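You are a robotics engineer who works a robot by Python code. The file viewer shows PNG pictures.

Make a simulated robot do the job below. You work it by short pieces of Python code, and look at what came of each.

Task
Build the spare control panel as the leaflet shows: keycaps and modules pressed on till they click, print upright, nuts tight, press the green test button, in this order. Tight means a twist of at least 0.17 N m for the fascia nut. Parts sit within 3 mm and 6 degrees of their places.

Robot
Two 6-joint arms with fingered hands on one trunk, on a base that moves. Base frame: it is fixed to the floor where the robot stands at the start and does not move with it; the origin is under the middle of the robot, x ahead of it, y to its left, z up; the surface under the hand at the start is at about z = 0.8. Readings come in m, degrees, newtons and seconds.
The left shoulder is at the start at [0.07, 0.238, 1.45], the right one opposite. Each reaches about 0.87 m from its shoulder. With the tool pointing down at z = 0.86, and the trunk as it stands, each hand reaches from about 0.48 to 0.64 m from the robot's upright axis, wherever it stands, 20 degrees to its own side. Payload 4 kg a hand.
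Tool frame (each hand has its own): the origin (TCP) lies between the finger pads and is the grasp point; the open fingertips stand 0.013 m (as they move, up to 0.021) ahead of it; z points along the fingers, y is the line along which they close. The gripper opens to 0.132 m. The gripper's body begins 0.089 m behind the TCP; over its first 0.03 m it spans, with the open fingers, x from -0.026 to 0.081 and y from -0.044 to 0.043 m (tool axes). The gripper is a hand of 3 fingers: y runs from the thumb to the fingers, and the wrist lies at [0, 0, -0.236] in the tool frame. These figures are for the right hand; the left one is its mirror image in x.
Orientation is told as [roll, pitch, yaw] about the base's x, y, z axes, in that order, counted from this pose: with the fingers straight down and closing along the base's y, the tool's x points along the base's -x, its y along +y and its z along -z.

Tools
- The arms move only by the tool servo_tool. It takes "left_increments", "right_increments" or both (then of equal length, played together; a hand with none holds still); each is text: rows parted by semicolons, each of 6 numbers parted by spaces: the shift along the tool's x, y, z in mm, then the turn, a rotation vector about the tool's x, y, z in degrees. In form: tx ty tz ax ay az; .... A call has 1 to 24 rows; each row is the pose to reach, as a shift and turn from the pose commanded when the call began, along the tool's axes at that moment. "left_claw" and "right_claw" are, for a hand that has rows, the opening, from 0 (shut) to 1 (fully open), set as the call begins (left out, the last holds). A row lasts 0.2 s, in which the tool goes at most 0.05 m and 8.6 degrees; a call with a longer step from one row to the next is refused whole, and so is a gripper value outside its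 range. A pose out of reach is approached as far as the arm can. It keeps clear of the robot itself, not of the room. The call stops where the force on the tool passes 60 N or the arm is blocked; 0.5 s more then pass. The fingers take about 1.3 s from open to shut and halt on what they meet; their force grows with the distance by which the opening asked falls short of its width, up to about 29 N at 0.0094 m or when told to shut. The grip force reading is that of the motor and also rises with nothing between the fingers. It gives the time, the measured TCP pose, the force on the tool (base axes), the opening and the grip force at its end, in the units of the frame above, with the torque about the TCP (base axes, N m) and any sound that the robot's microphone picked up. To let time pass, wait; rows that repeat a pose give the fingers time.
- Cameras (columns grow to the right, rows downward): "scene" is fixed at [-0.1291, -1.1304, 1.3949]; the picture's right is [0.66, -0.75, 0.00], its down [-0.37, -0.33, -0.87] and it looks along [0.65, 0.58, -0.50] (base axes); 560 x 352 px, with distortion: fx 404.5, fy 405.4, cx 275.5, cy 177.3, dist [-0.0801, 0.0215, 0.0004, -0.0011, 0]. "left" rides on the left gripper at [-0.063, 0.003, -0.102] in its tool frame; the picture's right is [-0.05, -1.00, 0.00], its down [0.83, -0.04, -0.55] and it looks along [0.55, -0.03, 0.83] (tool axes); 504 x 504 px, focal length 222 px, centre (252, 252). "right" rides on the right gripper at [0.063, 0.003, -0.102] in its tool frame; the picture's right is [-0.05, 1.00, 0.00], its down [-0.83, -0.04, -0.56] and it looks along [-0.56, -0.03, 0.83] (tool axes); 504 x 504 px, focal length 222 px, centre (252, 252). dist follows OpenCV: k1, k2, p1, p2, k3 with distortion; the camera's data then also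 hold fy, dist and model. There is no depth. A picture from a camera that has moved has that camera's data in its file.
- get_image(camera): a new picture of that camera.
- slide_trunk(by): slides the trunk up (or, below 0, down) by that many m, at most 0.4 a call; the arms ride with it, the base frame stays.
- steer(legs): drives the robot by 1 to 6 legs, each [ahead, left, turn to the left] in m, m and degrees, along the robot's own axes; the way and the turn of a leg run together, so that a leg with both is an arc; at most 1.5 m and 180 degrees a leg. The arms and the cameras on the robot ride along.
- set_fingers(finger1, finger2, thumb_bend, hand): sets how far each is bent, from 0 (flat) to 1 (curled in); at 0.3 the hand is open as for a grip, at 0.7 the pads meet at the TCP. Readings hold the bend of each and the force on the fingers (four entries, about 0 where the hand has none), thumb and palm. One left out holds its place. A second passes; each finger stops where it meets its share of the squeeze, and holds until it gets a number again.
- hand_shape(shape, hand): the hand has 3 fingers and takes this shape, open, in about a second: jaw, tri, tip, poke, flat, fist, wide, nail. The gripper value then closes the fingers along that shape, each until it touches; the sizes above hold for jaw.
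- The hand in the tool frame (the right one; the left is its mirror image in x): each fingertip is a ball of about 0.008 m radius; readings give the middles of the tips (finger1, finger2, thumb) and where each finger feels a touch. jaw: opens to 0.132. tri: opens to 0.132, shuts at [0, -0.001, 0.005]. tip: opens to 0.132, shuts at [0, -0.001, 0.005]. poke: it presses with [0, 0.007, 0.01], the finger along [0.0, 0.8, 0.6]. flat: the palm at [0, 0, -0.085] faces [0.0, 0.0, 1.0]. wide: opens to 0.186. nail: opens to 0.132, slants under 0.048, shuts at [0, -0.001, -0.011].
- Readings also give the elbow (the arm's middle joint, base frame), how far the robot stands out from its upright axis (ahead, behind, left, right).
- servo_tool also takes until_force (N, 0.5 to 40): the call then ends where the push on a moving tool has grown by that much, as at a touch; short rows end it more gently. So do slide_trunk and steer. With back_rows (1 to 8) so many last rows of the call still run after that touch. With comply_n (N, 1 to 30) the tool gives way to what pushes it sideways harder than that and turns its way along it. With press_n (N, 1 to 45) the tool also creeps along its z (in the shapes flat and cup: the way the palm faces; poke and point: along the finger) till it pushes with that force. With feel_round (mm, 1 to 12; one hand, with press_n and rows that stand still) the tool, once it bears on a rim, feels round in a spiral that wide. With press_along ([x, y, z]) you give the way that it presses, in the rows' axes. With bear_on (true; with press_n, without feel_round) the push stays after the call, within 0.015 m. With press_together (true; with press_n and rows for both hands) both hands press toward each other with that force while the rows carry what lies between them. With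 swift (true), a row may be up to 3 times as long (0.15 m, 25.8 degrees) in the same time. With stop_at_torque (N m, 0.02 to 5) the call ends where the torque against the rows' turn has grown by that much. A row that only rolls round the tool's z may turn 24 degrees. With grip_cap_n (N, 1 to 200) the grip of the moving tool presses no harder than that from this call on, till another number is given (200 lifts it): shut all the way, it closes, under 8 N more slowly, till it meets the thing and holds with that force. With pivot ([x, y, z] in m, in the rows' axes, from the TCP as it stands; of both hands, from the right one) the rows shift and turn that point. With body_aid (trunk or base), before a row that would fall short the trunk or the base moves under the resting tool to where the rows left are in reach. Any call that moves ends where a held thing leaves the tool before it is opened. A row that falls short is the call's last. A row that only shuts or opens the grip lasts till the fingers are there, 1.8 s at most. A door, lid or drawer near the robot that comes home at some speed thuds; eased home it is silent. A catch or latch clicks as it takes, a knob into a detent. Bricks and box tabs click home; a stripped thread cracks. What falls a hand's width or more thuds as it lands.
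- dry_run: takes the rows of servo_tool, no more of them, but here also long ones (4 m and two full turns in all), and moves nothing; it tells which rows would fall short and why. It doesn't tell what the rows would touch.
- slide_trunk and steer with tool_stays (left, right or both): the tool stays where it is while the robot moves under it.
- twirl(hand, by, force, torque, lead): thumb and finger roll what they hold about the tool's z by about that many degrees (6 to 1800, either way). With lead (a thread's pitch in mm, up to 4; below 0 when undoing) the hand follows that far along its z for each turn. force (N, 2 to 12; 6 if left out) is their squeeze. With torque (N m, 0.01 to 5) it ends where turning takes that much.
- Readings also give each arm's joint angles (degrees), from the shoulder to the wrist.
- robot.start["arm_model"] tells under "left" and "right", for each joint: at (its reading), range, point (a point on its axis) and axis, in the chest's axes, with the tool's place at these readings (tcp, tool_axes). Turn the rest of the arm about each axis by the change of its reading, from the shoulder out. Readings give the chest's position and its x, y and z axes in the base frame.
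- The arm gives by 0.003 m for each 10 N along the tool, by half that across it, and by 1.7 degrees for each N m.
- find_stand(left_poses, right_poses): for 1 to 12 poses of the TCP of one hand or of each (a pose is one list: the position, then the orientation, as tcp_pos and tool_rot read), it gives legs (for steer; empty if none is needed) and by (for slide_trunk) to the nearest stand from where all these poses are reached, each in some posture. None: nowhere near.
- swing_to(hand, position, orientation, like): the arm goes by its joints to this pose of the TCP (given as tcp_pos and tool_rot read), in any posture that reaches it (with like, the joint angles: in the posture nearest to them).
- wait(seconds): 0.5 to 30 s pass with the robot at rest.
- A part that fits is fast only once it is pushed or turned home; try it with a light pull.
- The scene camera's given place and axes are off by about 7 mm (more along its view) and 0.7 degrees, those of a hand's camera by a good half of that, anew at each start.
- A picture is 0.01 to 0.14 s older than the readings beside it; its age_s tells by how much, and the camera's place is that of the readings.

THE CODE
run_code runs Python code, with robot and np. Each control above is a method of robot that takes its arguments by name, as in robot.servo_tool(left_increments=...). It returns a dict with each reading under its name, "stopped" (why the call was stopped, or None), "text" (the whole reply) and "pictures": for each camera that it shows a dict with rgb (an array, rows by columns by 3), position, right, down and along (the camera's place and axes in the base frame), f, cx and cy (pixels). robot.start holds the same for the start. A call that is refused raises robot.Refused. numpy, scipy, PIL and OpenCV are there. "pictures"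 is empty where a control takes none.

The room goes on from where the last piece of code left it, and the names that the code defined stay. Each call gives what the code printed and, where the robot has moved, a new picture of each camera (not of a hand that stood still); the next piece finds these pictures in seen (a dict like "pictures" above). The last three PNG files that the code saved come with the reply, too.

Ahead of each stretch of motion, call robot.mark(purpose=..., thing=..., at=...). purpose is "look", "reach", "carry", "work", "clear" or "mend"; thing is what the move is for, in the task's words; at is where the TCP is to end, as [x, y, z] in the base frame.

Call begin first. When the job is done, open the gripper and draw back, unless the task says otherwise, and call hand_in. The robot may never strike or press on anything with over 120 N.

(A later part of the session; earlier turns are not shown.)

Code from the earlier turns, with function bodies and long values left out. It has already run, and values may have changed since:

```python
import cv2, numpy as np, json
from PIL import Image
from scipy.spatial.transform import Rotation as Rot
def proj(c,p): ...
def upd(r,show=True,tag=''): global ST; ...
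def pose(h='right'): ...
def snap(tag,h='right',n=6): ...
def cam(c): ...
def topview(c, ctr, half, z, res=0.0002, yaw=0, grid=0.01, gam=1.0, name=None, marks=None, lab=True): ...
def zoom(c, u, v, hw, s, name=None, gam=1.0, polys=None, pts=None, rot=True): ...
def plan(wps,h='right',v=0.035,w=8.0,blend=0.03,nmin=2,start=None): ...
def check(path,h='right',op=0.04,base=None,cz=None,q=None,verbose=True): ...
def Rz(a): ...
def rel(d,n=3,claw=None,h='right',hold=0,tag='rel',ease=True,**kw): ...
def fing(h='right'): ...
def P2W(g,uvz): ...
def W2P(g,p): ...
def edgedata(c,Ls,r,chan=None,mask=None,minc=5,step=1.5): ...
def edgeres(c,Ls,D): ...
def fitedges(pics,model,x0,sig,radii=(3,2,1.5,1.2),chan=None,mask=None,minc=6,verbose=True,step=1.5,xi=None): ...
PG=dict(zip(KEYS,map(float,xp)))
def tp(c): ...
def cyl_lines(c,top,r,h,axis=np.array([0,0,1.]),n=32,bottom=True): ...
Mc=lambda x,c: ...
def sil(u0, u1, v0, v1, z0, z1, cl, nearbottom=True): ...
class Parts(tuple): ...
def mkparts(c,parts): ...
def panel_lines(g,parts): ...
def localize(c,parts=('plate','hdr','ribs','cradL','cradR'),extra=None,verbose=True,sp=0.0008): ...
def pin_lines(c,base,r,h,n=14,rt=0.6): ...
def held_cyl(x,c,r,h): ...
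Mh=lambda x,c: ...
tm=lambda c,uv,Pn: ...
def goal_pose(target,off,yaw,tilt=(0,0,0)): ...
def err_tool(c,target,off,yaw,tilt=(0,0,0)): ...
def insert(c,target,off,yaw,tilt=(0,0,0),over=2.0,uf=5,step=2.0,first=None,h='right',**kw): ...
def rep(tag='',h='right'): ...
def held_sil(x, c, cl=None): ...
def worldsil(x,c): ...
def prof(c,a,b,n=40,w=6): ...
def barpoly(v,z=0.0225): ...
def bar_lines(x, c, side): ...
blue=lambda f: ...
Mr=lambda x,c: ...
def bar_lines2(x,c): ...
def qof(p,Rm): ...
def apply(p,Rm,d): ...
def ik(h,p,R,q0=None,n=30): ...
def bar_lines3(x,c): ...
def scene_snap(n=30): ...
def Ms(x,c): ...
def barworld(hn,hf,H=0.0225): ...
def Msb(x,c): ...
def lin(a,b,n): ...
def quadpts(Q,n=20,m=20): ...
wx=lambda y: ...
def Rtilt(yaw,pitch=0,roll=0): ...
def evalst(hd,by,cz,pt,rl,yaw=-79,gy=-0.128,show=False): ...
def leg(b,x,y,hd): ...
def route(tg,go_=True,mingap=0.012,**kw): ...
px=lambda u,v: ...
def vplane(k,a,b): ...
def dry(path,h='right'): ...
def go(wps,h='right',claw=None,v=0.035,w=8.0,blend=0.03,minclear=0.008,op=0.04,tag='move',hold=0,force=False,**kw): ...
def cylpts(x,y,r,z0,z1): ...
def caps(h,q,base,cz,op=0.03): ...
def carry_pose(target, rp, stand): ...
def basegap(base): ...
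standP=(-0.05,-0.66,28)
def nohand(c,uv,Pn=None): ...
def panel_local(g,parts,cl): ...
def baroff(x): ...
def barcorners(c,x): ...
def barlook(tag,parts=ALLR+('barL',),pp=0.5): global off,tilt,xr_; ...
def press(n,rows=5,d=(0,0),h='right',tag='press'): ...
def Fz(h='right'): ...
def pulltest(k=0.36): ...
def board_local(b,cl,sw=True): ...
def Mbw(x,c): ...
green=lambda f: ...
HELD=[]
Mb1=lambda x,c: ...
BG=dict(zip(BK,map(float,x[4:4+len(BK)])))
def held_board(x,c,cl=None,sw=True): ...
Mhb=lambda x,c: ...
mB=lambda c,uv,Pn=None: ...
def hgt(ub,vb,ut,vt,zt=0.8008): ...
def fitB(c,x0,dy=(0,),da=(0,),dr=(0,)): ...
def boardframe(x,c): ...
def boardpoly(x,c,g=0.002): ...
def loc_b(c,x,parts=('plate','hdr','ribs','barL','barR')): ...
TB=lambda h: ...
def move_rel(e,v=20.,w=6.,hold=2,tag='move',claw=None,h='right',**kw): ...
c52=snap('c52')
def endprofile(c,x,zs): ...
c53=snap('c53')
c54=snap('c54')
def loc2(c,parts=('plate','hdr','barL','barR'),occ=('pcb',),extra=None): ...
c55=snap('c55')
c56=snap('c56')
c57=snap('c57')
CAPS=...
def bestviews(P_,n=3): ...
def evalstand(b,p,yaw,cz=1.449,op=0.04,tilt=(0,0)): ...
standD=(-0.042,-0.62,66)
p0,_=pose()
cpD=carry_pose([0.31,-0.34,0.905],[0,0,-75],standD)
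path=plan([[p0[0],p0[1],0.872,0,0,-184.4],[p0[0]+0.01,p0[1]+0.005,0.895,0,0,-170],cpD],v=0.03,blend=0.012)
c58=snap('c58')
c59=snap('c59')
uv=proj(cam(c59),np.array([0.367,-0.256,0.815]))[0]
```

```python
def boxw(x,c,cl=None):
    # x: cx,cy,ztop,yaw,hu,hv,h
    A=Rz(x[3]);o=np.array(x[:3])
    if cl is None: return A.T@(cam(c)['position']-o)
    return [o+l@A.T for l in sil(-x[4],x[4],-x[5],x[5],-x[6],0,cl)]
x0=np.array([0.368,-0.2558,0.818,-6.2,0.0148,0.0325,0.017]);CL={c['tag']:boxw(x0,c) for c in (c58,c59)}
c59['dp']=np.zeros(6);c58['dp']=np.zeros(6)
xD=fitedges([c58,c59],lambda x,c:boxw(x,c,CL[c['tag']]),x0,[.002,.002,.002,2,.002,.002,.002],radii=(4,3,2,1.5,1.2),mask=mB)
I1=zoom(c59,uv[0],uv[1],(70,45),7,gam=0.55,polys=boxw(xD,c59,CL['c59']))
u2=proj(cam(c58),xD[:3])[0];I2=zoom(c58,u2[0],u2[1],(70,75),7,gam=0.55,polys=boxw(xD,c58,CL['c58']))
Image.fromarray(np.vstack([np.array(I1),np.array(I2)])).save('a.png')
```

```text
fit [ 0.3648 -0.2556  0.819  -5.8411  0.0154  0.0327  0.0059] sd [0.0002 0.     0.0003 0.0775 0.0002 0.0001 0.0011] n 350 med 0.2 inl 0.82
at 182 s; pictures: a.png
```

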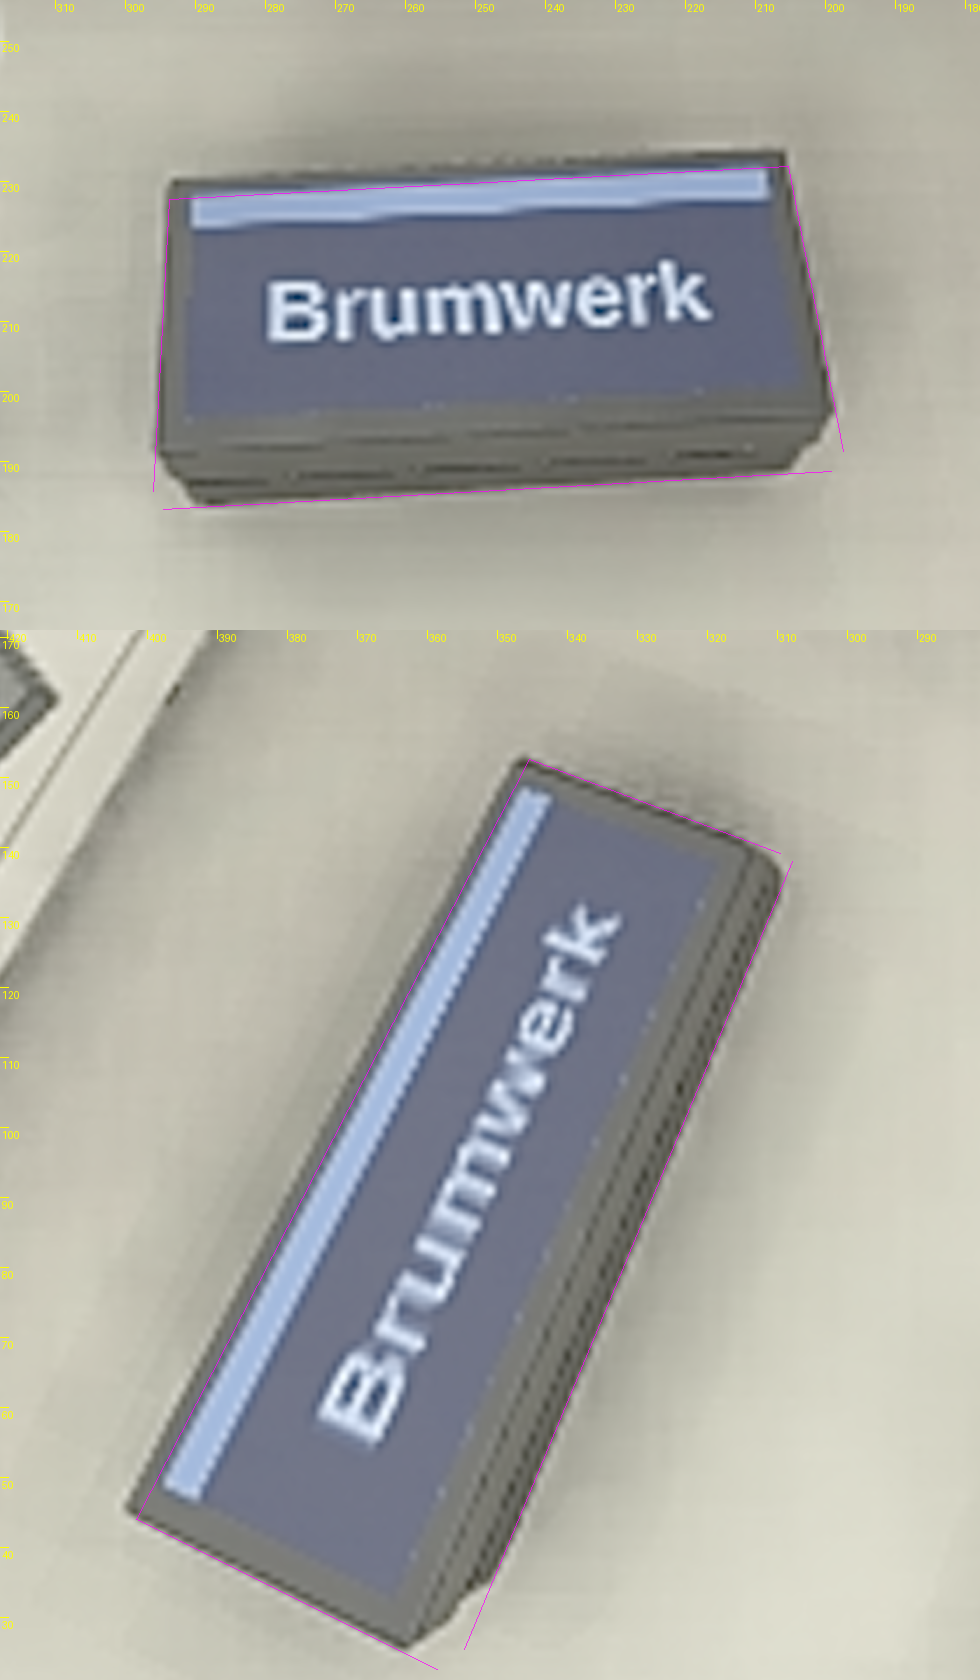

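```python
def dispm(x,c,cl=None):
    # cx,cy,ztop,yaw,hu,hv,h1,hu2,hv2,h2
    A=Rz(x[3]);o=np.array(x[:3])
    if cl is None: return A.T@(cam(c)['position']-o)
    return [o+l@A.T for l in disp_local(x[4:],cl)]
def disp_local(d,cl,lower=True):
    Ls=[l[0]+(l[1]-l[0])*np.array([[0.03],[0.97]]) for l in sil(-d[0],d[0],-d[1],d[1],-d[2],0,cl,nearbottom=False)]
    if cl[0]<-d[0] and lower: Ls.append(np.array([[-d[3],-d[4]*0.95,-d[5]],[-d[3],d[4]*0.95,-d[5]]]))
    return Ls
O59=[((1,1,0),(293.6,230.1)),((1,-1,0),(205.7,234.4)),((-1,1,0),(295.6,191.0)),((-1,-1,0),(198.7,197.1)),((-1,1,1),(292.4,186.7)),((-1,-1,1),(200.6,193)),((-1,1,2),(289.9,183.7)),((-1,-1,2),(204.7,188.7))]
f58=lambda x,y:(410-(x-77)/7,160-(y-707)/7)
O58=[((1,1,0),f58(125,1508)),((1,-1,0),f58(522,756)),((-1,1,0),f58(406,1651)),((-1,-1,0),f58(760,849)),((-1,1,1),f58(447,1622)),((-1,1,2),f58(492,1578))]
def cpt(x,s):
    d=x[4:];l=[s[0]*d[0],s[1]*d[1],0] if s[2]==0 else ([s[0]*d[0],s[1]*d[1],-d[2]] if s[2]==1 else [s[0]*d[3],s[1]*d[4],-d[5]]);return x[:3]+Rz(x[3])@l
from scipy.optimize import least_squares
def f(z):
    x=z[:10];c58['dp']=np.r_[z[10:13],0,0,0]
    return np.r_[np.concatenate([proj(cam(c),cpt(x,s))[0]-uv for c,O in ((c59,O59),(c58,O58)) for s,uv in O])/0.4,z[10:13]/0.0009,(x[2]-x[9]-0.8008)/0.0007]
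S=least_squares(f,np.r_[0.368,-0.2558,0.818,-6,0.0148,0.0325,0.009,0.014,0.0315,0.017,0,0,0],x_scale=[.001]*3+[1]+[.001]*9);xD=S.x[:10];print(S.x.round(4),f(S.x).round(1))
for n,xy in CAPS.items():
    if n in('white','blue','purple'):
        x=fitedges([c58,c59] if n=='purple' else [c59],lambda x,c:cyl_lines(c,x[:3],x[3],x[2]-0.8008),[xy[0]-0.002,xy[1]+0.0005,0.8168,0.008],[.003,.003,.001,.0005],radii=(5,4,3,2,1.5,1.2),mask=mB)
```

```text
[ 0.367  -0.2559  0.8204 -5.906   0.0144  0.0322  0.0086  0.0136  0.0316  0.0197  0.0007  0.0001 -0.    ] [-0.9 -0.3 -0.1  0.1 -0.6  0.8 -0.8 -1.   2.1  1.5  0.5 -1.4 -0.1  0.3 -0.1 -0.2 -0.4 -0.4  1.  -0.2 -0.8  0.1  1.7  1.1 -0.8 -0.3 -0.  -0.1  0.8  0.1 -0.
 -0. ]
fit [ 0.3398 -0.3317  0.8163  0.0089] sd [0.0001 0.0001 0.0002 0.    ] n 99 med 0.15 inl 0.98
fit [ 0.2942 -0.2291  0.8162  0.0088] sd [0.0001 0.0001 0.001  0.0001] n 48 med 0.15 inl 0.75
fit [ 0.353  -0.1813  0.8172  0.0072] sd [0.0001 0.0001 0.0004 0.0001] n 54 med 0.56 inl 0.61
at 182 s; pictures: none, as the robot has not moved
```

```python
CAPS.update(purple=(0.3398,-0.3317),white=(0.2942,-0.2291),blue=(0.353,-0.181))
DD=xD[4:].copy()
def held_disp(x,c,cl=None):
    o,A=boardframe(x,c)
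    if cl is None: return A.T@(cam(c)['position']-o)
    return [o+l@A.T for l in disp_local(DD,cl)]
e=err_tool(c59,xD[:3],[0,-0.0005,-0.0008],xD[3]);print(e.round(2))
r=move_rel(e,v=16,hold=1,tag='down')
c60=snap('c60')
def dispw_fit(c,x0):
    cl=dispm(x0,c);x=fitedges([c],lambda x,cc:dispm(np.r_[x,x0[4:]],cc,cl),x0[:4],[.001,.001,.001,1],radii=(2,1.5,1.2),mask=mB,chan=red_);return np.r_[x,x0[4:]]
red_=lambda im:im[...,0]
zoom(c60,245,235,(80,50),6,gam=0.55,polys=dispm(xD,c60,dispm(xD,c60)),name='a.png')
```

```text
[ 0.85  0.23 38.46 -0.1  -0.1   0.01]
down t 183.4 p [0.3669, -0.2549, 0.8192] rot [-0.2, 0.0, -6.0] F [-0.7, -0.1, -0.4] T [0.01, 0.01, 0.0] w 0.0841 g 0.1 stop  
at 183 s; pictures: scene, right, a.png
```

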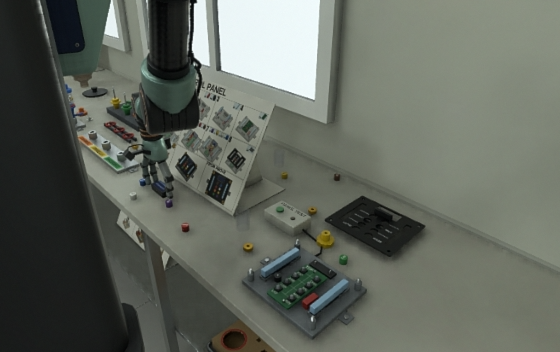

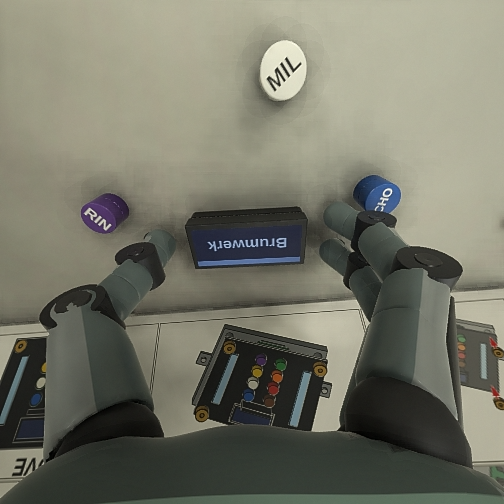

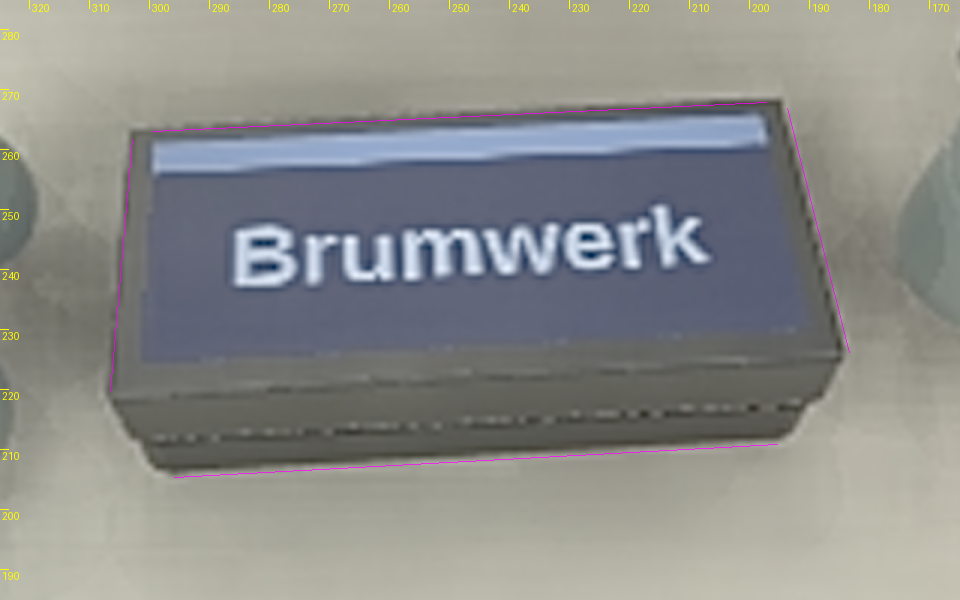

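```python
f60=lambda x,y:(320-(x-29)/6,280-(y-29)/6)
O60=[((1,1,0),f60(131,131)),((1,-1,0),f60(781,99)),((-1,1,0),f60(107,399)),((-1,-1,0),f60(845,355)),((-1,1,1),f60(131,437)),((-1,-1,1),f60(822,398)),((-1,1,2),f60(158,472)),((-1,-1,2),f60(789,440))]
def f(z):
    x=z[:10];c58['dp']=np.r_[z[10:13],0,0,0];c59['dp']=np.r_[z[13:16],0,0,0];c60['dp']=np.r_[z[16:19],0,0,0]
    return np.r_[np.concatenate([proj(cam(c),cpt(x,s))[0]-uv for c,O in ((c59,O59),(c58,O58),(c60,O60)) for s,uv in O])/0.4,z[10:19]/0.0006,(x[2]-x[9]-0.8008)/0.0007]
S=least_squares(f,np.r_[xD,np.zeros(9)],x_scale=[.001]*3+[1]+[.001]*15);xD=S.x[:10];print(S.x.round(4),np.abs(f(S.x)).max().round(1));DD=xD[4:].copy()
e=err_tool(c60,xD[:3],[0,-0.0005,-0.0008],xD[3]);print(e.round(2))
e[np.abs(e)<0.4]=0;e[3:]=0
r=rel(e,n=1,claw=0.44,hold=2,tag='close',grip_cap_n=12);fing()
```

```text
[ 0.3673 -0.2559  0.8197 -5.8428  0.0144  0.0324  0.0087  0.0138  0.0315  0.019   0.0006  0.      0.     -0.      0.0001 -0.0001 -0.0006 -0.0001  0.0001] 2.0
[-1.09 -0.33  0.42 -0.2  -0.   -0.16]
close t 184.5 p [0.3663, -0.2557, 0.8188] rot [-0.1, 0.0, -6.0] F [-0.1, 0.5, 0.9] T [-0.02, -0.01, -0.01] w 0.0609 g 11.0 stop  {'right_mean force': [-0.26, -0.09, -0.18], 'right_touch': [[0.0109, 0.0324, 0.004], [-0.0129, 0.0331, 0.0052], [0.0001, -0.0333, 0.0035]]}
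tips [[0.0122, 0.0392, 0.0049], [-0.0124, 0.0389, 0.0048], [0.0004, -0.0399, 0.0046]] bend [0.51, 0.51, 0.52] ff [4.7, 4.7, 0.1, 0.0, 9.2, 0.1]
at 184 s; pictures: scene, right
```

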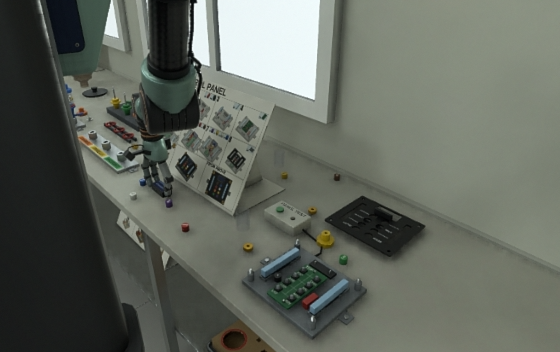

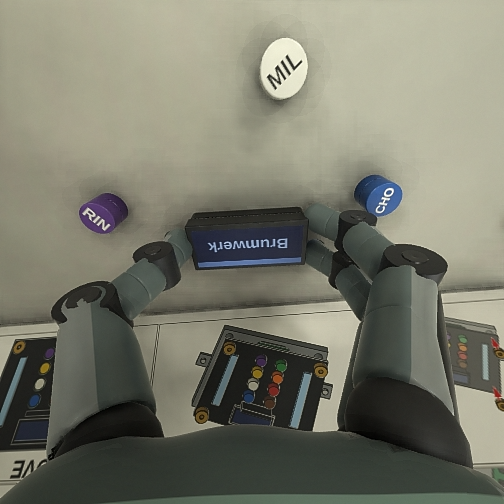

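```python
HELD[:]=[(np.array([x,-0.027,0.011]),np.array([x,0.027,0.011]),0.009) for x in (-0.007,0.007)]
tD=P2W(PG,[0.0589,-0.0002,0])[0];yD=PG['yaw']
robot.mark(purpose='carry',thing='display',at=[float(tD[0]),float(tD[1]),0.837])
p0,_=pose();cp=carry_pose([tD[0],tD[1],0.905],[0,0,yD],standP);print(np.round(cp,3))
r=go([[p0[0],p0[1],0.865,0,0,-6],[p0[0]+0.0,p0[1]-0.04,0.895,0,0,2],cp],op=0.064,tag='lift');fing()
c61=snap('c61')
def fitD(c,x0):
    cl=held_disp(x0,c);x=fitedges([c],lambda x,cc:held_disp(x,cc,cl),x0,[.001,.001,.001,2,2,2],radii=(2,1.5,1.2),mask=None,verbose=False);print('disp',(x[:3]*1000).round(2),x[3:].round(2));return x,cl
xH,clD=fitD(c61,np.array([0,-0.0005,-0.0005,0,0,180]))
zoom(c61,245,235,(80,50),6,gam=0.55,polys=held_disp(xH,c61,clD),name='a.png')
route([standP],go_=False)
```

```text
[ 0.391 -0.433  0.905  0.     0.    34.073]
rows 8 ik err 0.0 [] joint margin 19 clear (0.044, 't', 7) q end [-14.  20. 108.  19. -94. -52.]
lift t 186.7 p [0.3955, -0.434, 0.9054] rot [0.0, 0.2, 34.4] F [0.1, -0.2, -0.2] T [-0.03, 0.03, -0.01] w 0.0609 g 9.4 stop  {'right_touch': [[0.0111, 0.0322, 0.0052], [-0.0118, 0.0326, 0.0044], [0.0004, -0.033, 0.0042]]}
tips [[0.0122, 0.0392, 0.0049], [-0.0124, 0.0389, 0.0048], [0.0004, -0.0399, 0.0046]] bend [0.51, 0.51, 0.52] ff [4.3, 4.4, 0.0, 0.1, 8.8, 0.0]
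disp [-1.14  0.58  2.25] [ -8.32  -1.   180.13]
legs [[-0.0369, -0.0232, -38.4]] gap 0.017 (np.float64(0.031), 'held0') (np.float64(0.188), 't') hand ends [ 0.4072 -0.7876]
at 187 s; pictures: scene, right, a.png
```

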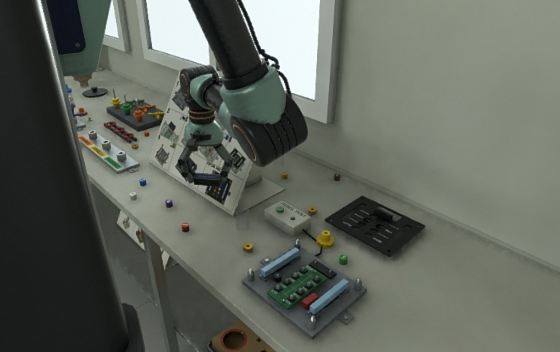

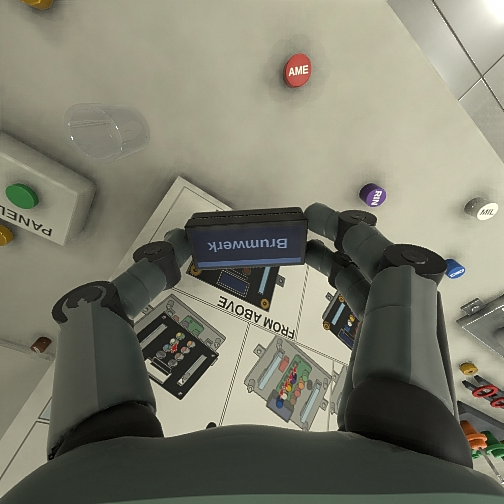

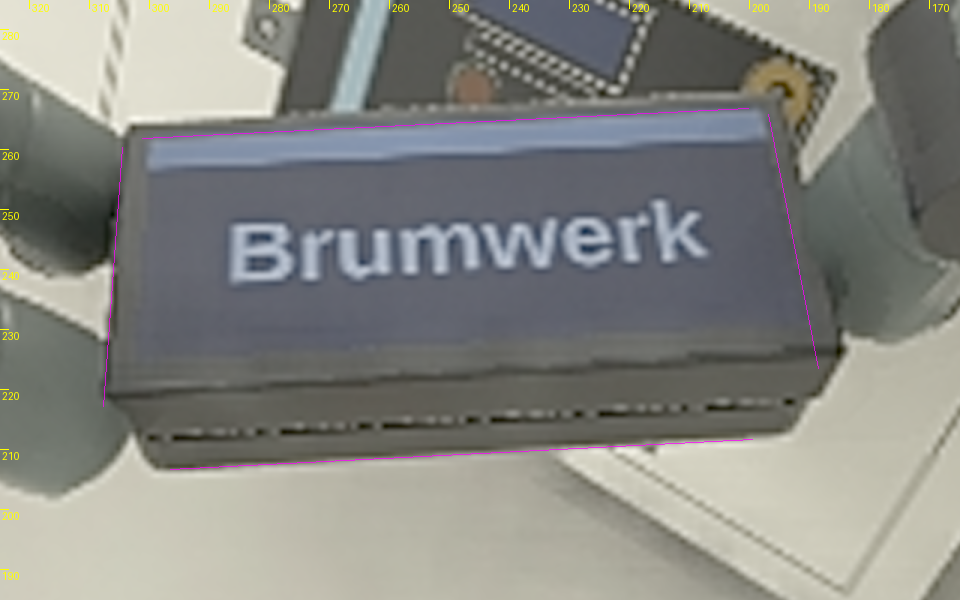

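```python
r=route([standP]);fing()
c62=snap('c62')
from scipy.ndimage import map_coordinates
def gray(c,s=0.8):
    key='g%.1f'%s
    if key not in c: c[key]=cv2.GaussianBlur(c['rgbf'].mean(2),(0,0),s)
    return c[key]
def sampI(c,Pw,s=0.8):
    uv=proj(cam(c),Pw);return map_coordinates(gray(c,s),[uv[:,1],uv[:,0]],order=3 if s<1 else 1,mode='nearest',prefilter=True)
U_,V_=np.meshgrid(np.arange(-0.0125,0.0131,0.0004),np.arange(-0.0308,0.0309,0.0005));LD=np.c_[U_.ravel(),V_.ravel(),np.zeros(U_.size)]
def refD(s): return sampI(c60,xD[:3]+LD@Rz(xD[3]).T,s)
def fitD(c,x0,edge=True):
    x=np.array(x0,float);cl=held_disp(x,c)
    for s in (1.6,0.8):
        T=refD(s);B=np.c_[T,np.ones(len(T)),LD[:,:2]*100]
        D=edgedata(c,held_disp(x,c,cl)[-1:],1.5,None,None,5,2)
        def f(z):
            o,A=boardframe(z,c);I=sampI(c,o+LD@A.T,s);r=I-B@np.linalg.lstsq(B,I,rcond=None)[0]
            e=edgeres(c,held_disp(z,c,cl)[-1:],D) if edge else np.zeros(0)
            return np.r_[r/3/4,(e-EB)/0.3/3,(z-x0)/[.002,.002,.002,3,3,3]]
        S=least_squares(f,x,x_scale=[.001]*3+[1]*3,loss='soft_l1',diff_step=None,jac=lambda z:np.stack([(f(z+d)-f(z-d))/(2*d.max()) for d in np.diag([3e-5]*3+[0.03]*3)],1));x=S.x
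    print('disp',(x[:3]*1000).round(2),x[3:].round(2),'rms',np.std(S.fun[:len(T)]*12).round(1));return x
# edge bias on the reference picture
p_,R_=tp(c60);A_=Rz(xD[3]);xref=np.r_[R_.T@(xD[:3]-p_),Rot.from_matrix(R_.T@A_@np.diag([1.,-1,-1])).as_rotvec(degrees=True)]
print('ref',xref)
```

```text
legs [[-0.0369, -0.0232, -38.4]] gap 0.017 (np.float64(0.031), 'held0') (np.float64(0.188), 't') hand ends [ 0.4072 -0.7876]
drive t 188.7 p [0.4084, -0.7859, 0.9058] rot [0.3, -0.2, -3.8] F [-0.9, -0.1, 0.5] T [0.04, 0.0, -0.01] w 0.0609 g 9.1 stop  {'right_touch': [[0.0115, 0.0334, 0.0045], [-0.012, 0.0327, 0.0048], [0.0009, -0.0327, 0.0042]]}
base [-0.0523, -0.6598, 28.0] [-0.0479, -0.6621, 1.4497] [-14.1, 21.1, 0.0, 108.7, 20.4, -93.1, -51.3]
tips [[0.0122, 0.0392, 0.0049], [-0.0124, 0.0389, 0.0048], [0.0004, -0.0399, 0.0046]] bend [0.51, 0.51, 0.52] ff [4.4, 4.3, 0.0, 0.1, 8.9, 0.1]
ref [ -0.0011  -0.0008  -0.0004  -0.0004   0.3139 179.8425]
at 189 s; pictures: scene, right, left
```

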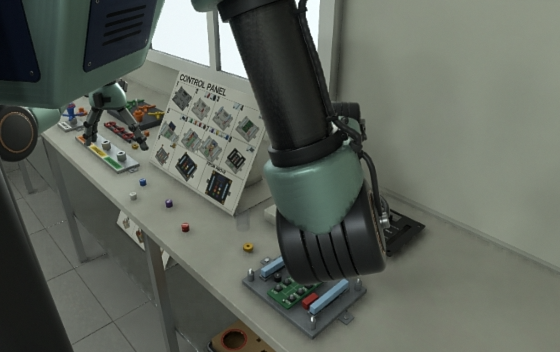

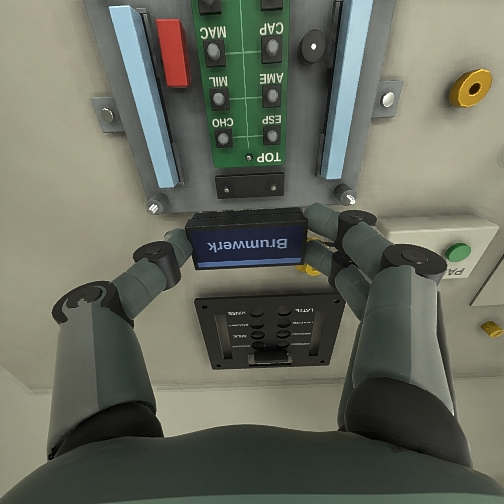

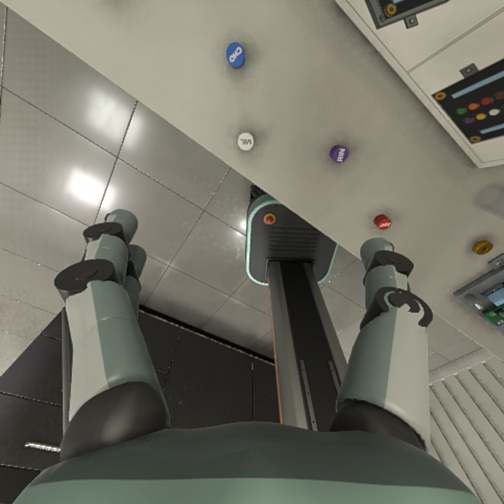

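```python
def partframe(x,c):
    p,Rm=tp(c);return p+Rm@x[:3],Rm@Rot.from_rotvec(x[3:6],degrees=True).as_matrix()@np.diag([-1.,1,-1])
def held_disp(x,c,cl=None):
    o,A=partframe(x,c)
    if cl is None: return A.T@(cam(c)['position']-o)
    return [o+l@A.T for l in disp_local(DD,cl)]
def fitD(c,x0,edge=False):
    x0=np.array(x0,float);x=x0.copy();cl=held_disp(x,c)
    for s in (1.6,0.8):
        T=refD(s);B=np.c_[T,np.ones(len(T)),LD[:,:2]*100];Bp=np.linalg.pinv(B)
        def f(z):
            o,A=partframe(z,c);I=sampI(c,o+LD@A.T,s);r=I-B@(Bp@I)
            return np.r_[r/12,(z-x0)/[.002,.002,.002,3,3,3]]
        S=least_squares(f,x,x_scale=[.001]*3+[1]*3,loss='soft_l1',jac=lambda z:np.stack([(f(z+d)-f(z-d))/(2*d.max()) for d in np.diag([3e-5]*3+[0.03]*3)],1),max_nfev=15);x=S.x
    print('disp',(x[:3]*1000).round(2),x[3:].round(2),'rms',np.std(S.fun[:len(T)]*12).round(1));return x
x00=np.array([-0.0005,-0.0005,-0.0005,0,0,0])
for c in (c60,c61,c62): xH=fitD(c,x00)
# board pose in the panel
BP=np.array([-0.0177,0.0,0.0116,0.0])
def board_world(bp_,c,sw=True,cl=None):
    A=Rz(PG['yaw']+bp_[3]);o=P2W(PG,bp_[:3])[0];cl=A.T@(cam(c)['position']-o) if cl is None else cl
    Ls=board_local(BG,cl,sw);return [o+l@A.T for l in Ls[:4]+Ls[6:]]
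def disppoly(x,c,g=0.0015):
    o,A=partframe(x,c);q=np.array([[su*(DD[0]+g),sv*(DD[1]+g),z] for su in (-1,1) for sv in (-1,1) for z in (0.001,-DD[5]-0.001)]);return proj(cam(c),o+q@A.T)
c62['held']=disppoly(xH,c62);loc2(c62,parts=('plate','hdr','barL','barR','red'))
CLs={c['tag']:Rz(PG['yaw']).T@(cam(c)['position']-P2W(PG,BP[:3])[0]) for c in (c52,c53,c54,c55,c56,c57,c62)}
for c in (c52,c53): c['held']=None;c.pop('hm',None)
for c in (c52,c53,c54,c55,c56,c57,c62):
    x=fitedges([c],lambda x,cc:board_world(x,cc,cl=CLs[cc['tag']]),BP,[.002,.002,.002,1],radii=(3,2,1.5,1.2),mask=mB,chan=green,verbose=False);print(c['tag'],(x[:3]*1000).round(2),x[3].round(2))
BP=fitedges([c52,c53,c54,c55,c56,c57,c62],lambda x,cc:board_world(x,cc,cl=CLs[cc['tag']]),BP,[.002,.002,.002,1],radii=(3,2,1.5,1.2),mask=mB,chan=green)
zoom(c62,250,140,(170,135),3,polys=held_disp(xH,c62,held_disp(xH,c62))+panel_lines(PG,c62['parts'])+board_world(BP,c62),name='a.png',gam=0.8)
```

```text
disp [-1.09 -0.84 -0.38] [-0.2  -0.   -0.16] rms 0.0
disp [-1.   -0.66 -1.39] [-0.34 -0.21 -0.43] rms 2.8
disp [-1.19 -0.67 -1.29] [-0.5   0.12 -0.54] rms 3.7
loc dp [-0.19 -0.63  0.44] [ 0.03 -0.04  0.02] n 545 med 0.16
c52 [-17.89   0.58  11.35] -0.0
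c53 [-17.84   0.15  11.69] 0.19
c54 [-19.63  -0.23  11.95] 0.23
c55 [-17.69  -0.21  11.95] 0.17
c56 [-17.72  -0.13  11.66] 0.11
c57 [-17.02  -0.08  11.52] 0.12
c62 [-17.37   0.11  12.26] 0.26
fit [-0.0177  0.      0.0116  0.1564] sd [0.     0.     0.     0.0144] n 3337 med 0.31 inl 0.81
at 189 s; pictures: a.png
```

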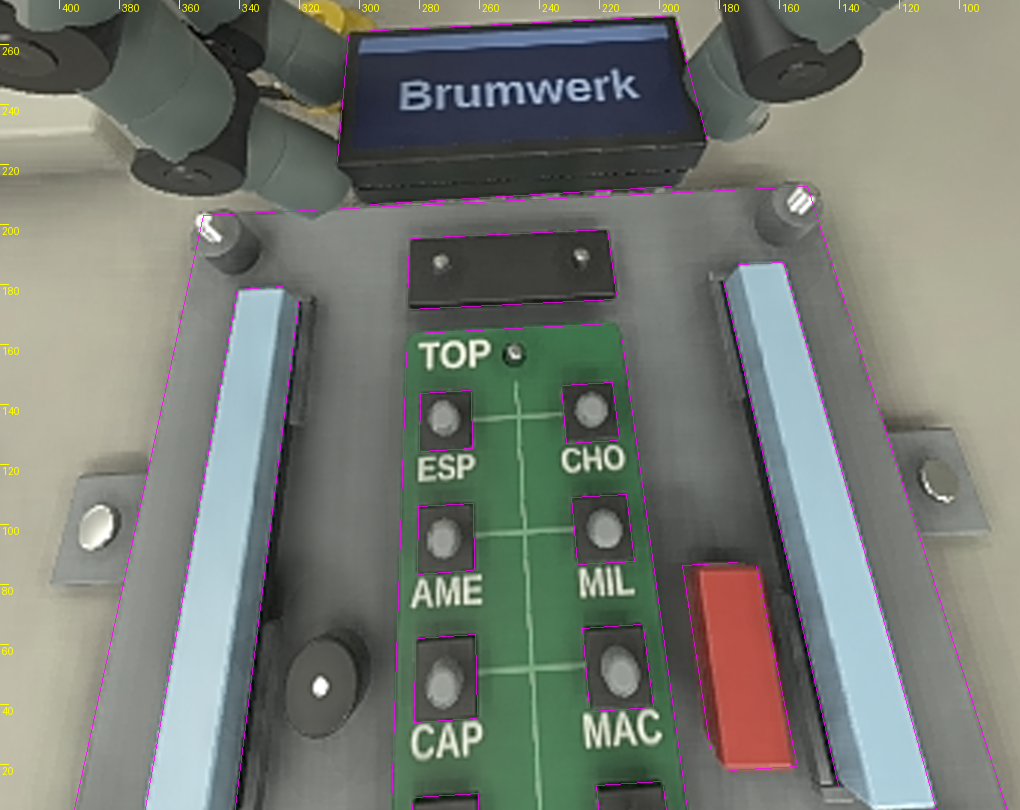

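```python
TD=lambda h:P2W(PG,[0.0588,-0.0001,h])[0]
e=err_tool(c62,TD(0.035),xH[:3],yD,xH[3:6]);print(e.round(2))
r=move_rel(e,v=22,hold=2,tag='hover')
c63=snap('c63');xH=fitD(c63,xH)
def loc3(c,held=None,parts=('plate','hdr','barL','barR','red'),occ=()):
    c['held']=held;c.pop('dp',None);return loc2(c,parts=parts,occ=occ,extra=board_world(BP,c))
loc3(c63,disppoly(xH,c63))
print('err',err_tool(c63,TD(0.035),xH[:3],yD,xH[3:6]).round(2))
zoom(c63,250,150,(200,145),2.6,polys=held_disp(xH,c63,held_disp(xH,c63))+panel_lines(PG,c63['parts'])+board_world(BP,c63),name='a.png',gam=0.7)
```

```text
[ 5.82  1.83 59.68  0.83  0.11  1.08]
hover t 190.6 p [0.4015, -0.7837, 0.8465] rot [-0.6, 0.1, -4.9] F [-0.3, 0.1, -0.9] T [-0.04, 0.0, -0.01] w 0.0609 g 9.1 stop  {'right_mean force': [-0.13, 0.04, -0.43], 'right_touch': [[0.0127, 0.0331, 0.0046], [-0.0124, 0.033, 0.0048], [0.0, -0.0329, 0.0036]]}
disp [-1.21 -0.67 -1.29] [-0.51  0.19 -0.55] rms 3.9
loc dp [0.65 0.54 0.25] [ 0.16 -0.09 -0.02] n 906 med 0.22
err [-0.69 -0.78  0.21  0.07 -0.22 -0.04]
at 191 s; pictures: scene, right, a.png
```

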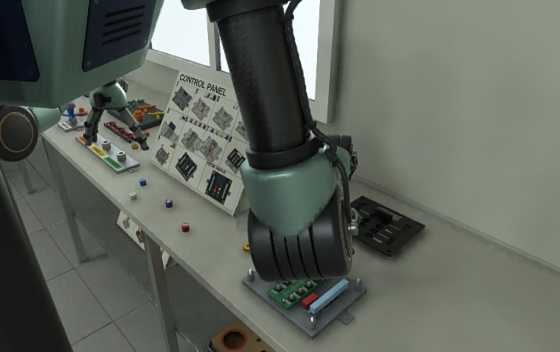

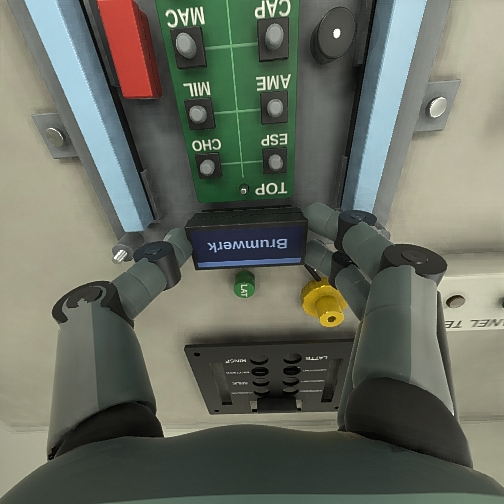

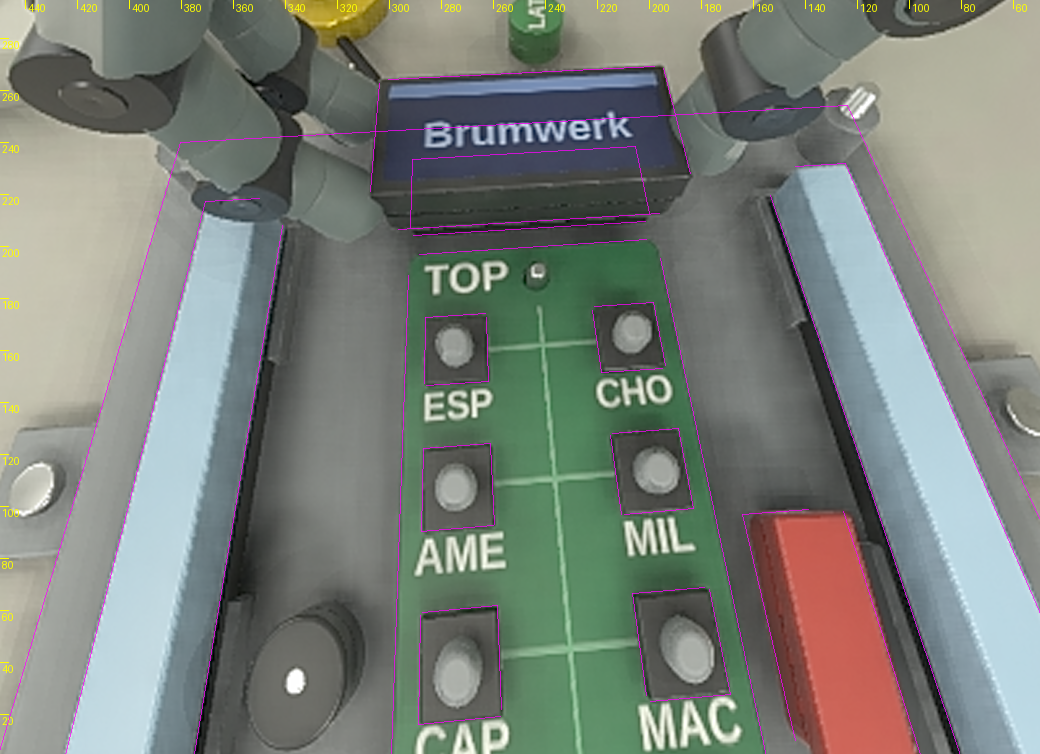

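```python
r=insert(c63,TD(0.0245),xH[:3],yD,xH[3:6],over=1.5,uf=3,step=1.6,first=9.6)
c64=snap('c64');xH2=fitD(c64,xH);loc3(c64,disppoly(xH2,c64))
o,A=partframe(xH2,c64);print('disp in panel',(W2P(PG,o)*1000).round(2),Rot.from_matrix(Rz(PG['yaw']).T@A).as_rotvec(degrees=True).round(2))
```

```text
height 10.7 first row [-0.69 -0.77  1.11  0.07 -0.22 -0.04]
insert t 192.2 p [0.4035, -0.7838, 0.8432] rot [-0.8, -0.2, -4.8] F [0.6, 0.1, 1.6] T [0.02, 0.0, -0.03] w 0.0609 g 9.2 stop stopped in row 6 (right hand): the force on the tool changed by as much as  {'right_touch': [[0.0128, 0.0321, 0.0043], [-0.0117, 0.0333, 0.0055], [0.0003, -0.033, 0.0037]]}
tips [[0.012, 0.0379, 0.0049], [-0.0124, 0.0389, 0.0048], [0.0004, -0.0399, 0.0046]] bend [0.52, 0.52, 0.52] ff [4.7, 4.6, 0.0, 0.0, 9.3, 0.1]
disp [-1.21 -0.82 -1.48] [-0.76  0.48 -0.57] rms 4.6
loc dp [ 0.31 -0.31 -0.12] [ 0.1  -0.15 -0.03] n 928 med 0.25
disp in panel [[59.84 -0.28 31.72]] [0.06 0.14 0.06]
at 192 s; pictures: scene, right
```

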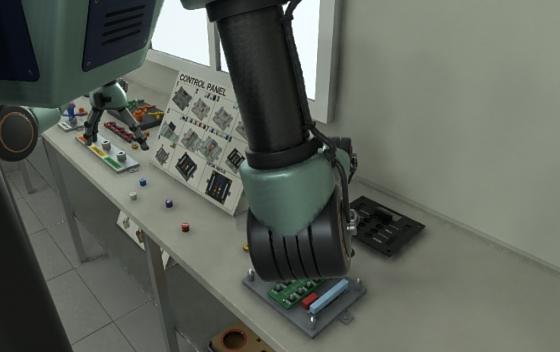

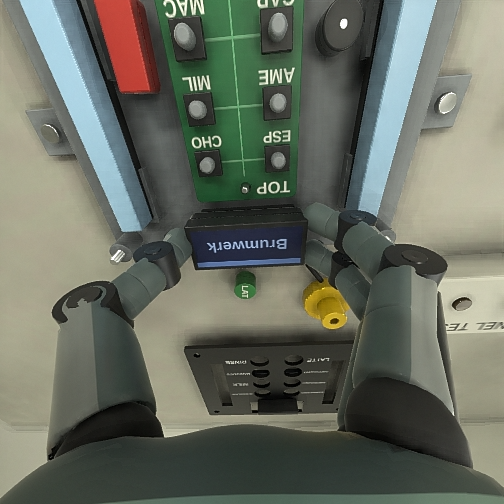

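```python
r=press(2.5,rows=5,d=(1.1,0.15));fing()
c65=snap('c65');xH2=fitD(c65,xH2);loc3(c65,disppoly(xH2,c65))
o,A=partframe(xH2,c65);print('disp in panel',(W2P(PG,o)*1000).round(2),Rot.from_matrix(Rz(PG['yaw']).T@A).as_rotvec(degrees=True).round(2))
```

```text
press t 193.3 p [0.4028, -0.7835, 0.8427] rot [-0.8, -0.3, -4.8] F [1.5, -0.4, 3.3] T [0.04, 0.01, 0.04] w 0.0609 g 9.6 stop  {'right_mean force': [1.22, 0.23, 2.39], 'right_touch': [[0.0113, 0.0333, 0.0039], [-0.0113, 0.0331, 0.0051], [-0.0007, -0.0329, 0.0042]]}
tips [[0.0123, 0.0392, 0.0044], [-0.0124, 0.0389, 0.0048], [0.0004, -0.0399, 0.0046]] bend [0.52, 0.52, 0.52] ff [4.5, 4.5, 0.1, 0.0, 9.1, 0.0]
disp [-1.25 -0.77 -1.76] [-0.81 -1.27 -0.5 ] rms 5.0
loc dp [-0.12 -0.4   0.05] [ 0.12 -0.13 -0.04] n 924 med 0.25
disp in panel [[58.74 -0.11 31.68]] [ 0.13 -1.68 -0.  ]
at 193 s; pictures: scene
```

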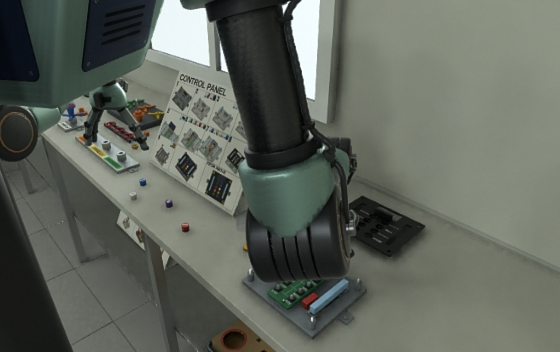

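```python
r=press(1.6,rows=5,d=(0.9,0.0));fing()
c65=snap('c65');xH2=fitD(c65,xH2);loc3(c65,disppoly(xH2,c65))
o,A=partframe(xH2,c65);print('disp in panel',(W2P(PG,o)*1000).round(2),(W2P(PG,o-A[:,2]*0.019)*1000).round(2),Rot.from_matrix(Rz(PG['yaw']).T@A).as_rotvec(degrees=True).round(2))
```

```text
press t 194.5 p [0.4017, -0.784, 0.8426] rot [-0.9, -0.3, -4.8] F [1.0, 0.0, 1.3] T [-0.01, -0.02, 0.03] w 0.0609 g 9.0 stop  {'right_mean force': [1.35, 0.36, 1.14], 'right_touch': [[0.0106, 0.033, 0.0047], [-0.012, 0.0332, 0.0048], [-0.0001, -0.0329, 0.0035]]}
tips [[0.0123, 0.0392, 0.0044], [-0.0124, 0.0389, 0.0048], [0.0004, -0.0399, 0.0046]] bend [0.51, 0.51, 0.52] ff [4.4, 4.6, 0.1, 0.0, 9.0, 0.0]
disp [-1.16 -0.6  -1.72] [-0.71 -1.64 -0.66] rms 5.0
loc dp [-0.2   0.1  -0.28] [ 0.14 -0.09 -0.04] n 919 med 0.24
disp in panel [[57.47 -0.02 31.2 ]] [[58.13 -0.04 12.22]] [-0.05 -2.01  0.15]
at 195 s; pictures: scene
```

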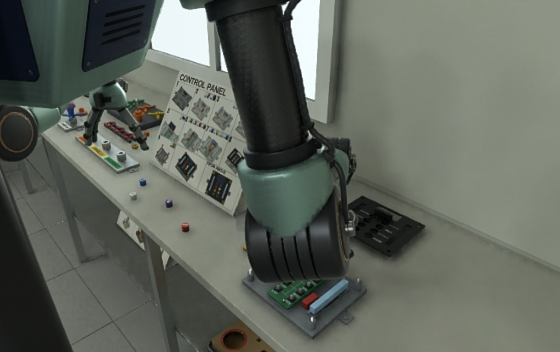

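```python
def dstate(tag):
    global xH2
    c=snap(tag);xH2=fitD(c,xH2);loc3(c,disppoly(xH2,c))
    o,A=partframe(xH2,c);print('disp in panel',(W2P(PG,o)*1000).round(2),(W2P(PG,o-A[:,2]*0.019)*1000).round(2),Rot.from_matrix(Rz(PG['yaw']).T@A).as_rotvec(degrees=True).round(2));return c
r=press(4,rows=6,d=(-0.7,0.0));fing()
c66=dstate('c66')
```

```text
press t 195.9 p [0.4016, -0.7846, 0.8409] rot [-0.8, -0.3, -4.8] F [-0.6, -0.2, 1.8] T [0.01, -0.04, 0.02] w 0.0609 g 8.6 stop  {'right_mean force': [0.41, 0.43, 2.71], 'right_touch': [[0.0105, 0.0328, 0.0051], [-0.0112, 0.0335, 0.0049], [-0.0004, -0.0328, 0.0044]]}
tips [[0.0123, 0.0392, 0.0044], [-0.0124, 0.0389, 0.0048], [0.0004, -0.0399, 0.0046]] bend [0.51, 0.51, 0.52] ff [4.7, 4.7, 0.0, 0.0, 8.6, 0.0]
disp [-1.12 -0.51 -1.82] [-0.58 -0.74 -0.61] rms 5.2
loc dp [0.1  0.54 0.78] [ 0.09 -0.07 -0.07] n 922 med 0.26
disp in panel [[57.64 -0.08 30.66]] [[58.01 -0.12 11.66]] [-0.12 -1.1   0.07]
at 196 s; pictures: scene
```

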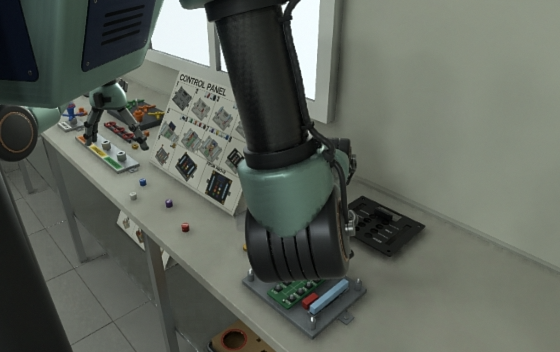

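```python
robot.mark(purpose='work',thing='display',at=[0.402,-0.7845,0.836])
r=press(9,rows=7,d=(-0.3,0.0));fing()
c67=dstate('c67')
```

```text
press t 197.7 p [0.401, -0.7841, 0.8409] rot [-0.9, -0.3, -4.8] F [-1.8, 0.1, 6.9] T [0.01, 0.03, 0.01] w 0.061 g 8.9 stop  {'right_mean force': [-0.63, 0.05, 7.55], 'right_touch': [[0.0108, 0.0327, 0.0056], [-0.0123, 0.0329, 0.0056], [-0.0001, -0.0331, 0.0039]]}
tips [[0.0123, 0.0392, 0.0044], [-0.0124, 0.0389, 0.0048], [0.0004, -0.0399, 0.0046]] bend [0.52, 0.52, 0.52] ff [4.6, 4.8, 0.0, 0.0, 9.8, 0.1]
disp [-1.01 -0.66 -2.53] [-0.62 -0.57 -0.58] rms 4.3
loc dp [ 0.94  0.25 -0.92] [ 0.17 -0.14 -0.04] n 924 med 0.25
disp in panel [[57.75  0.   29.67]] [[58.08 -0.03 10.67]] [-0.11 -0.99  0.08]
at 198 s; pictures: scene
```

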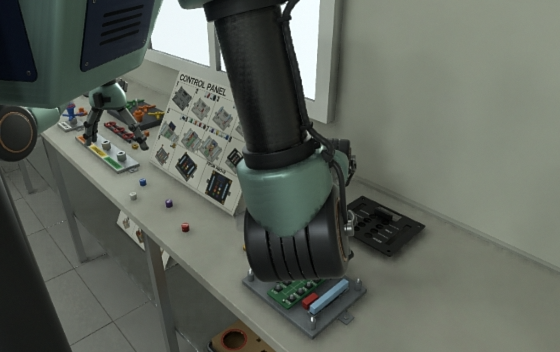

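```python
r=press(14,rows=6,d=(0.1,0.0));fing()
c68=dstate('c68')
zoom(c68,245,225,(90,55),5.5,gam=0.5,name='a.png')
```

```text
press t 199.1 p [0.4023, -0.7824, 0.837] rot [-0.9, -0.3, -4.8] F [-1.1, -0.8, 12.2] T [0.02, 0.02, -0.01] w 0.061 g 8.6 stop  {'right_mean force': [-1.73, -0.63, 11.53], 'right_touch': [[0.0116, 0.0328, 0.0045], [-0.0116, 0.0319, 0.005], [-0.0002, -0.0329, 0.004]]}
tips [[0.0119, 0.0383, 0.0051], [-0.0124, 0.0389, 0.0048], [0.0004, -0.0399, 0.0046]] bend [0.52, 0.52, 0.52] ff [4.8, 4.9, 0.1, 0.0, 10.4, 0.0]
disp [-0.62 -0.77 -3.7 ] [-1.03 -2.55 -0.7 ] rms 4.9
loc dp [-0.4  -1.46  0.55] [ 0.13 -0.14 -0.05] n 922 med 0.27
disp in panel [[57.31 -0.1  28.41]] [[58.29 -0.01  9.44]] [ 0.26 -2.97  0.19]
at 199 s; pictures: scene, a.png
```

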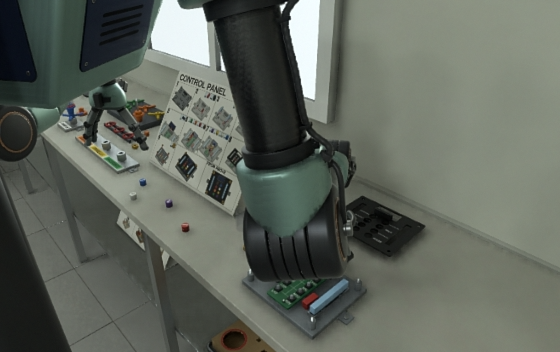

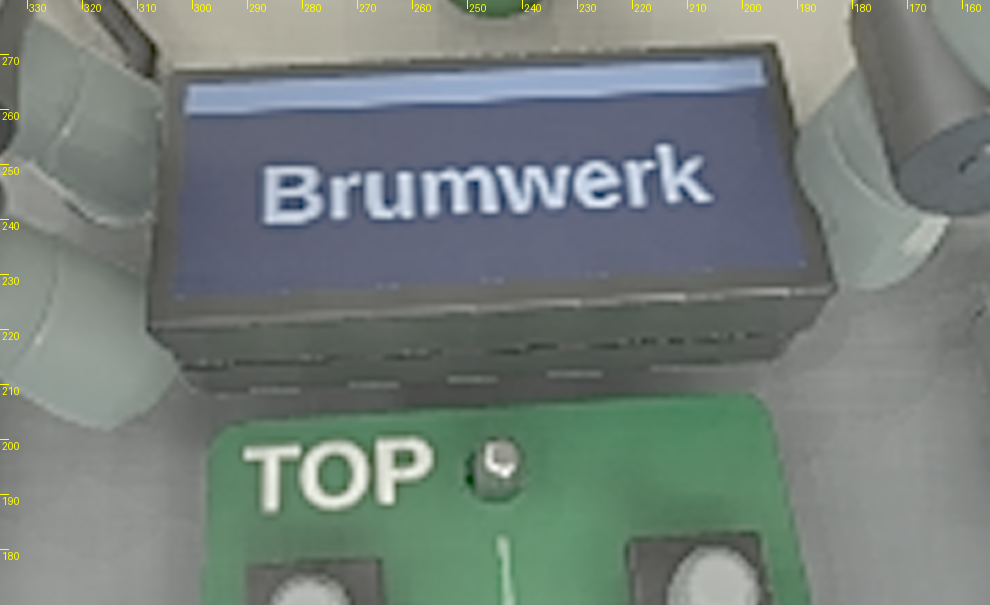

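```python
rows=['%.2f 0 0 0 %.2f 0'%(-1.2*t,2.8*t) for t in (0.0,0.5,1,1,1,1,1)]
r=robot.servo_tool(right_increments=';'.join(rows),press_n=5);upd(r,False);rep('upright','right');fing()
c69=dstate('c69')
```

```text
upright t 200.7 p [0.4027, -0.7832, 0.8382] rot [-0.9, 2.4, -4.8] F [-1.7, -0.7, 5.6] T [0.01, 0.02, 0.07] w 0.061 g 9.2 stop  {'right_mean force': [-1.3, 0.07, 5.46], 'right_touch': [[0.0111, 0.0333, 0.0047], [-0.0122, 0.0325, 0.005], [-0.0001, -0.033, 0.0035]]}
tips [[0.0111, 0.0386, 0.0057], [-0.0124, 0.0389, 0.0048], [0.0004, -0.0399, 0.0046]] bend [0.52, 0.51, 0.52] ff [4.7, 4.8, 0.1, 0.1, 9.6, 0.0]
disp [-0.67 -0.65 -3.22] [-0.7  -2.02 -0.62] rms 4.6
loc dp [-0.01 -0.81 -0.07] [ 0.23 -0.12 -0.08] n 925 med 0.25
disp in panel [[58.31 -0.07 28.47]] [[58.22 -0.06  9.47]] [0.05 0.28 0.08]
at 201 s; pictures: scene
```

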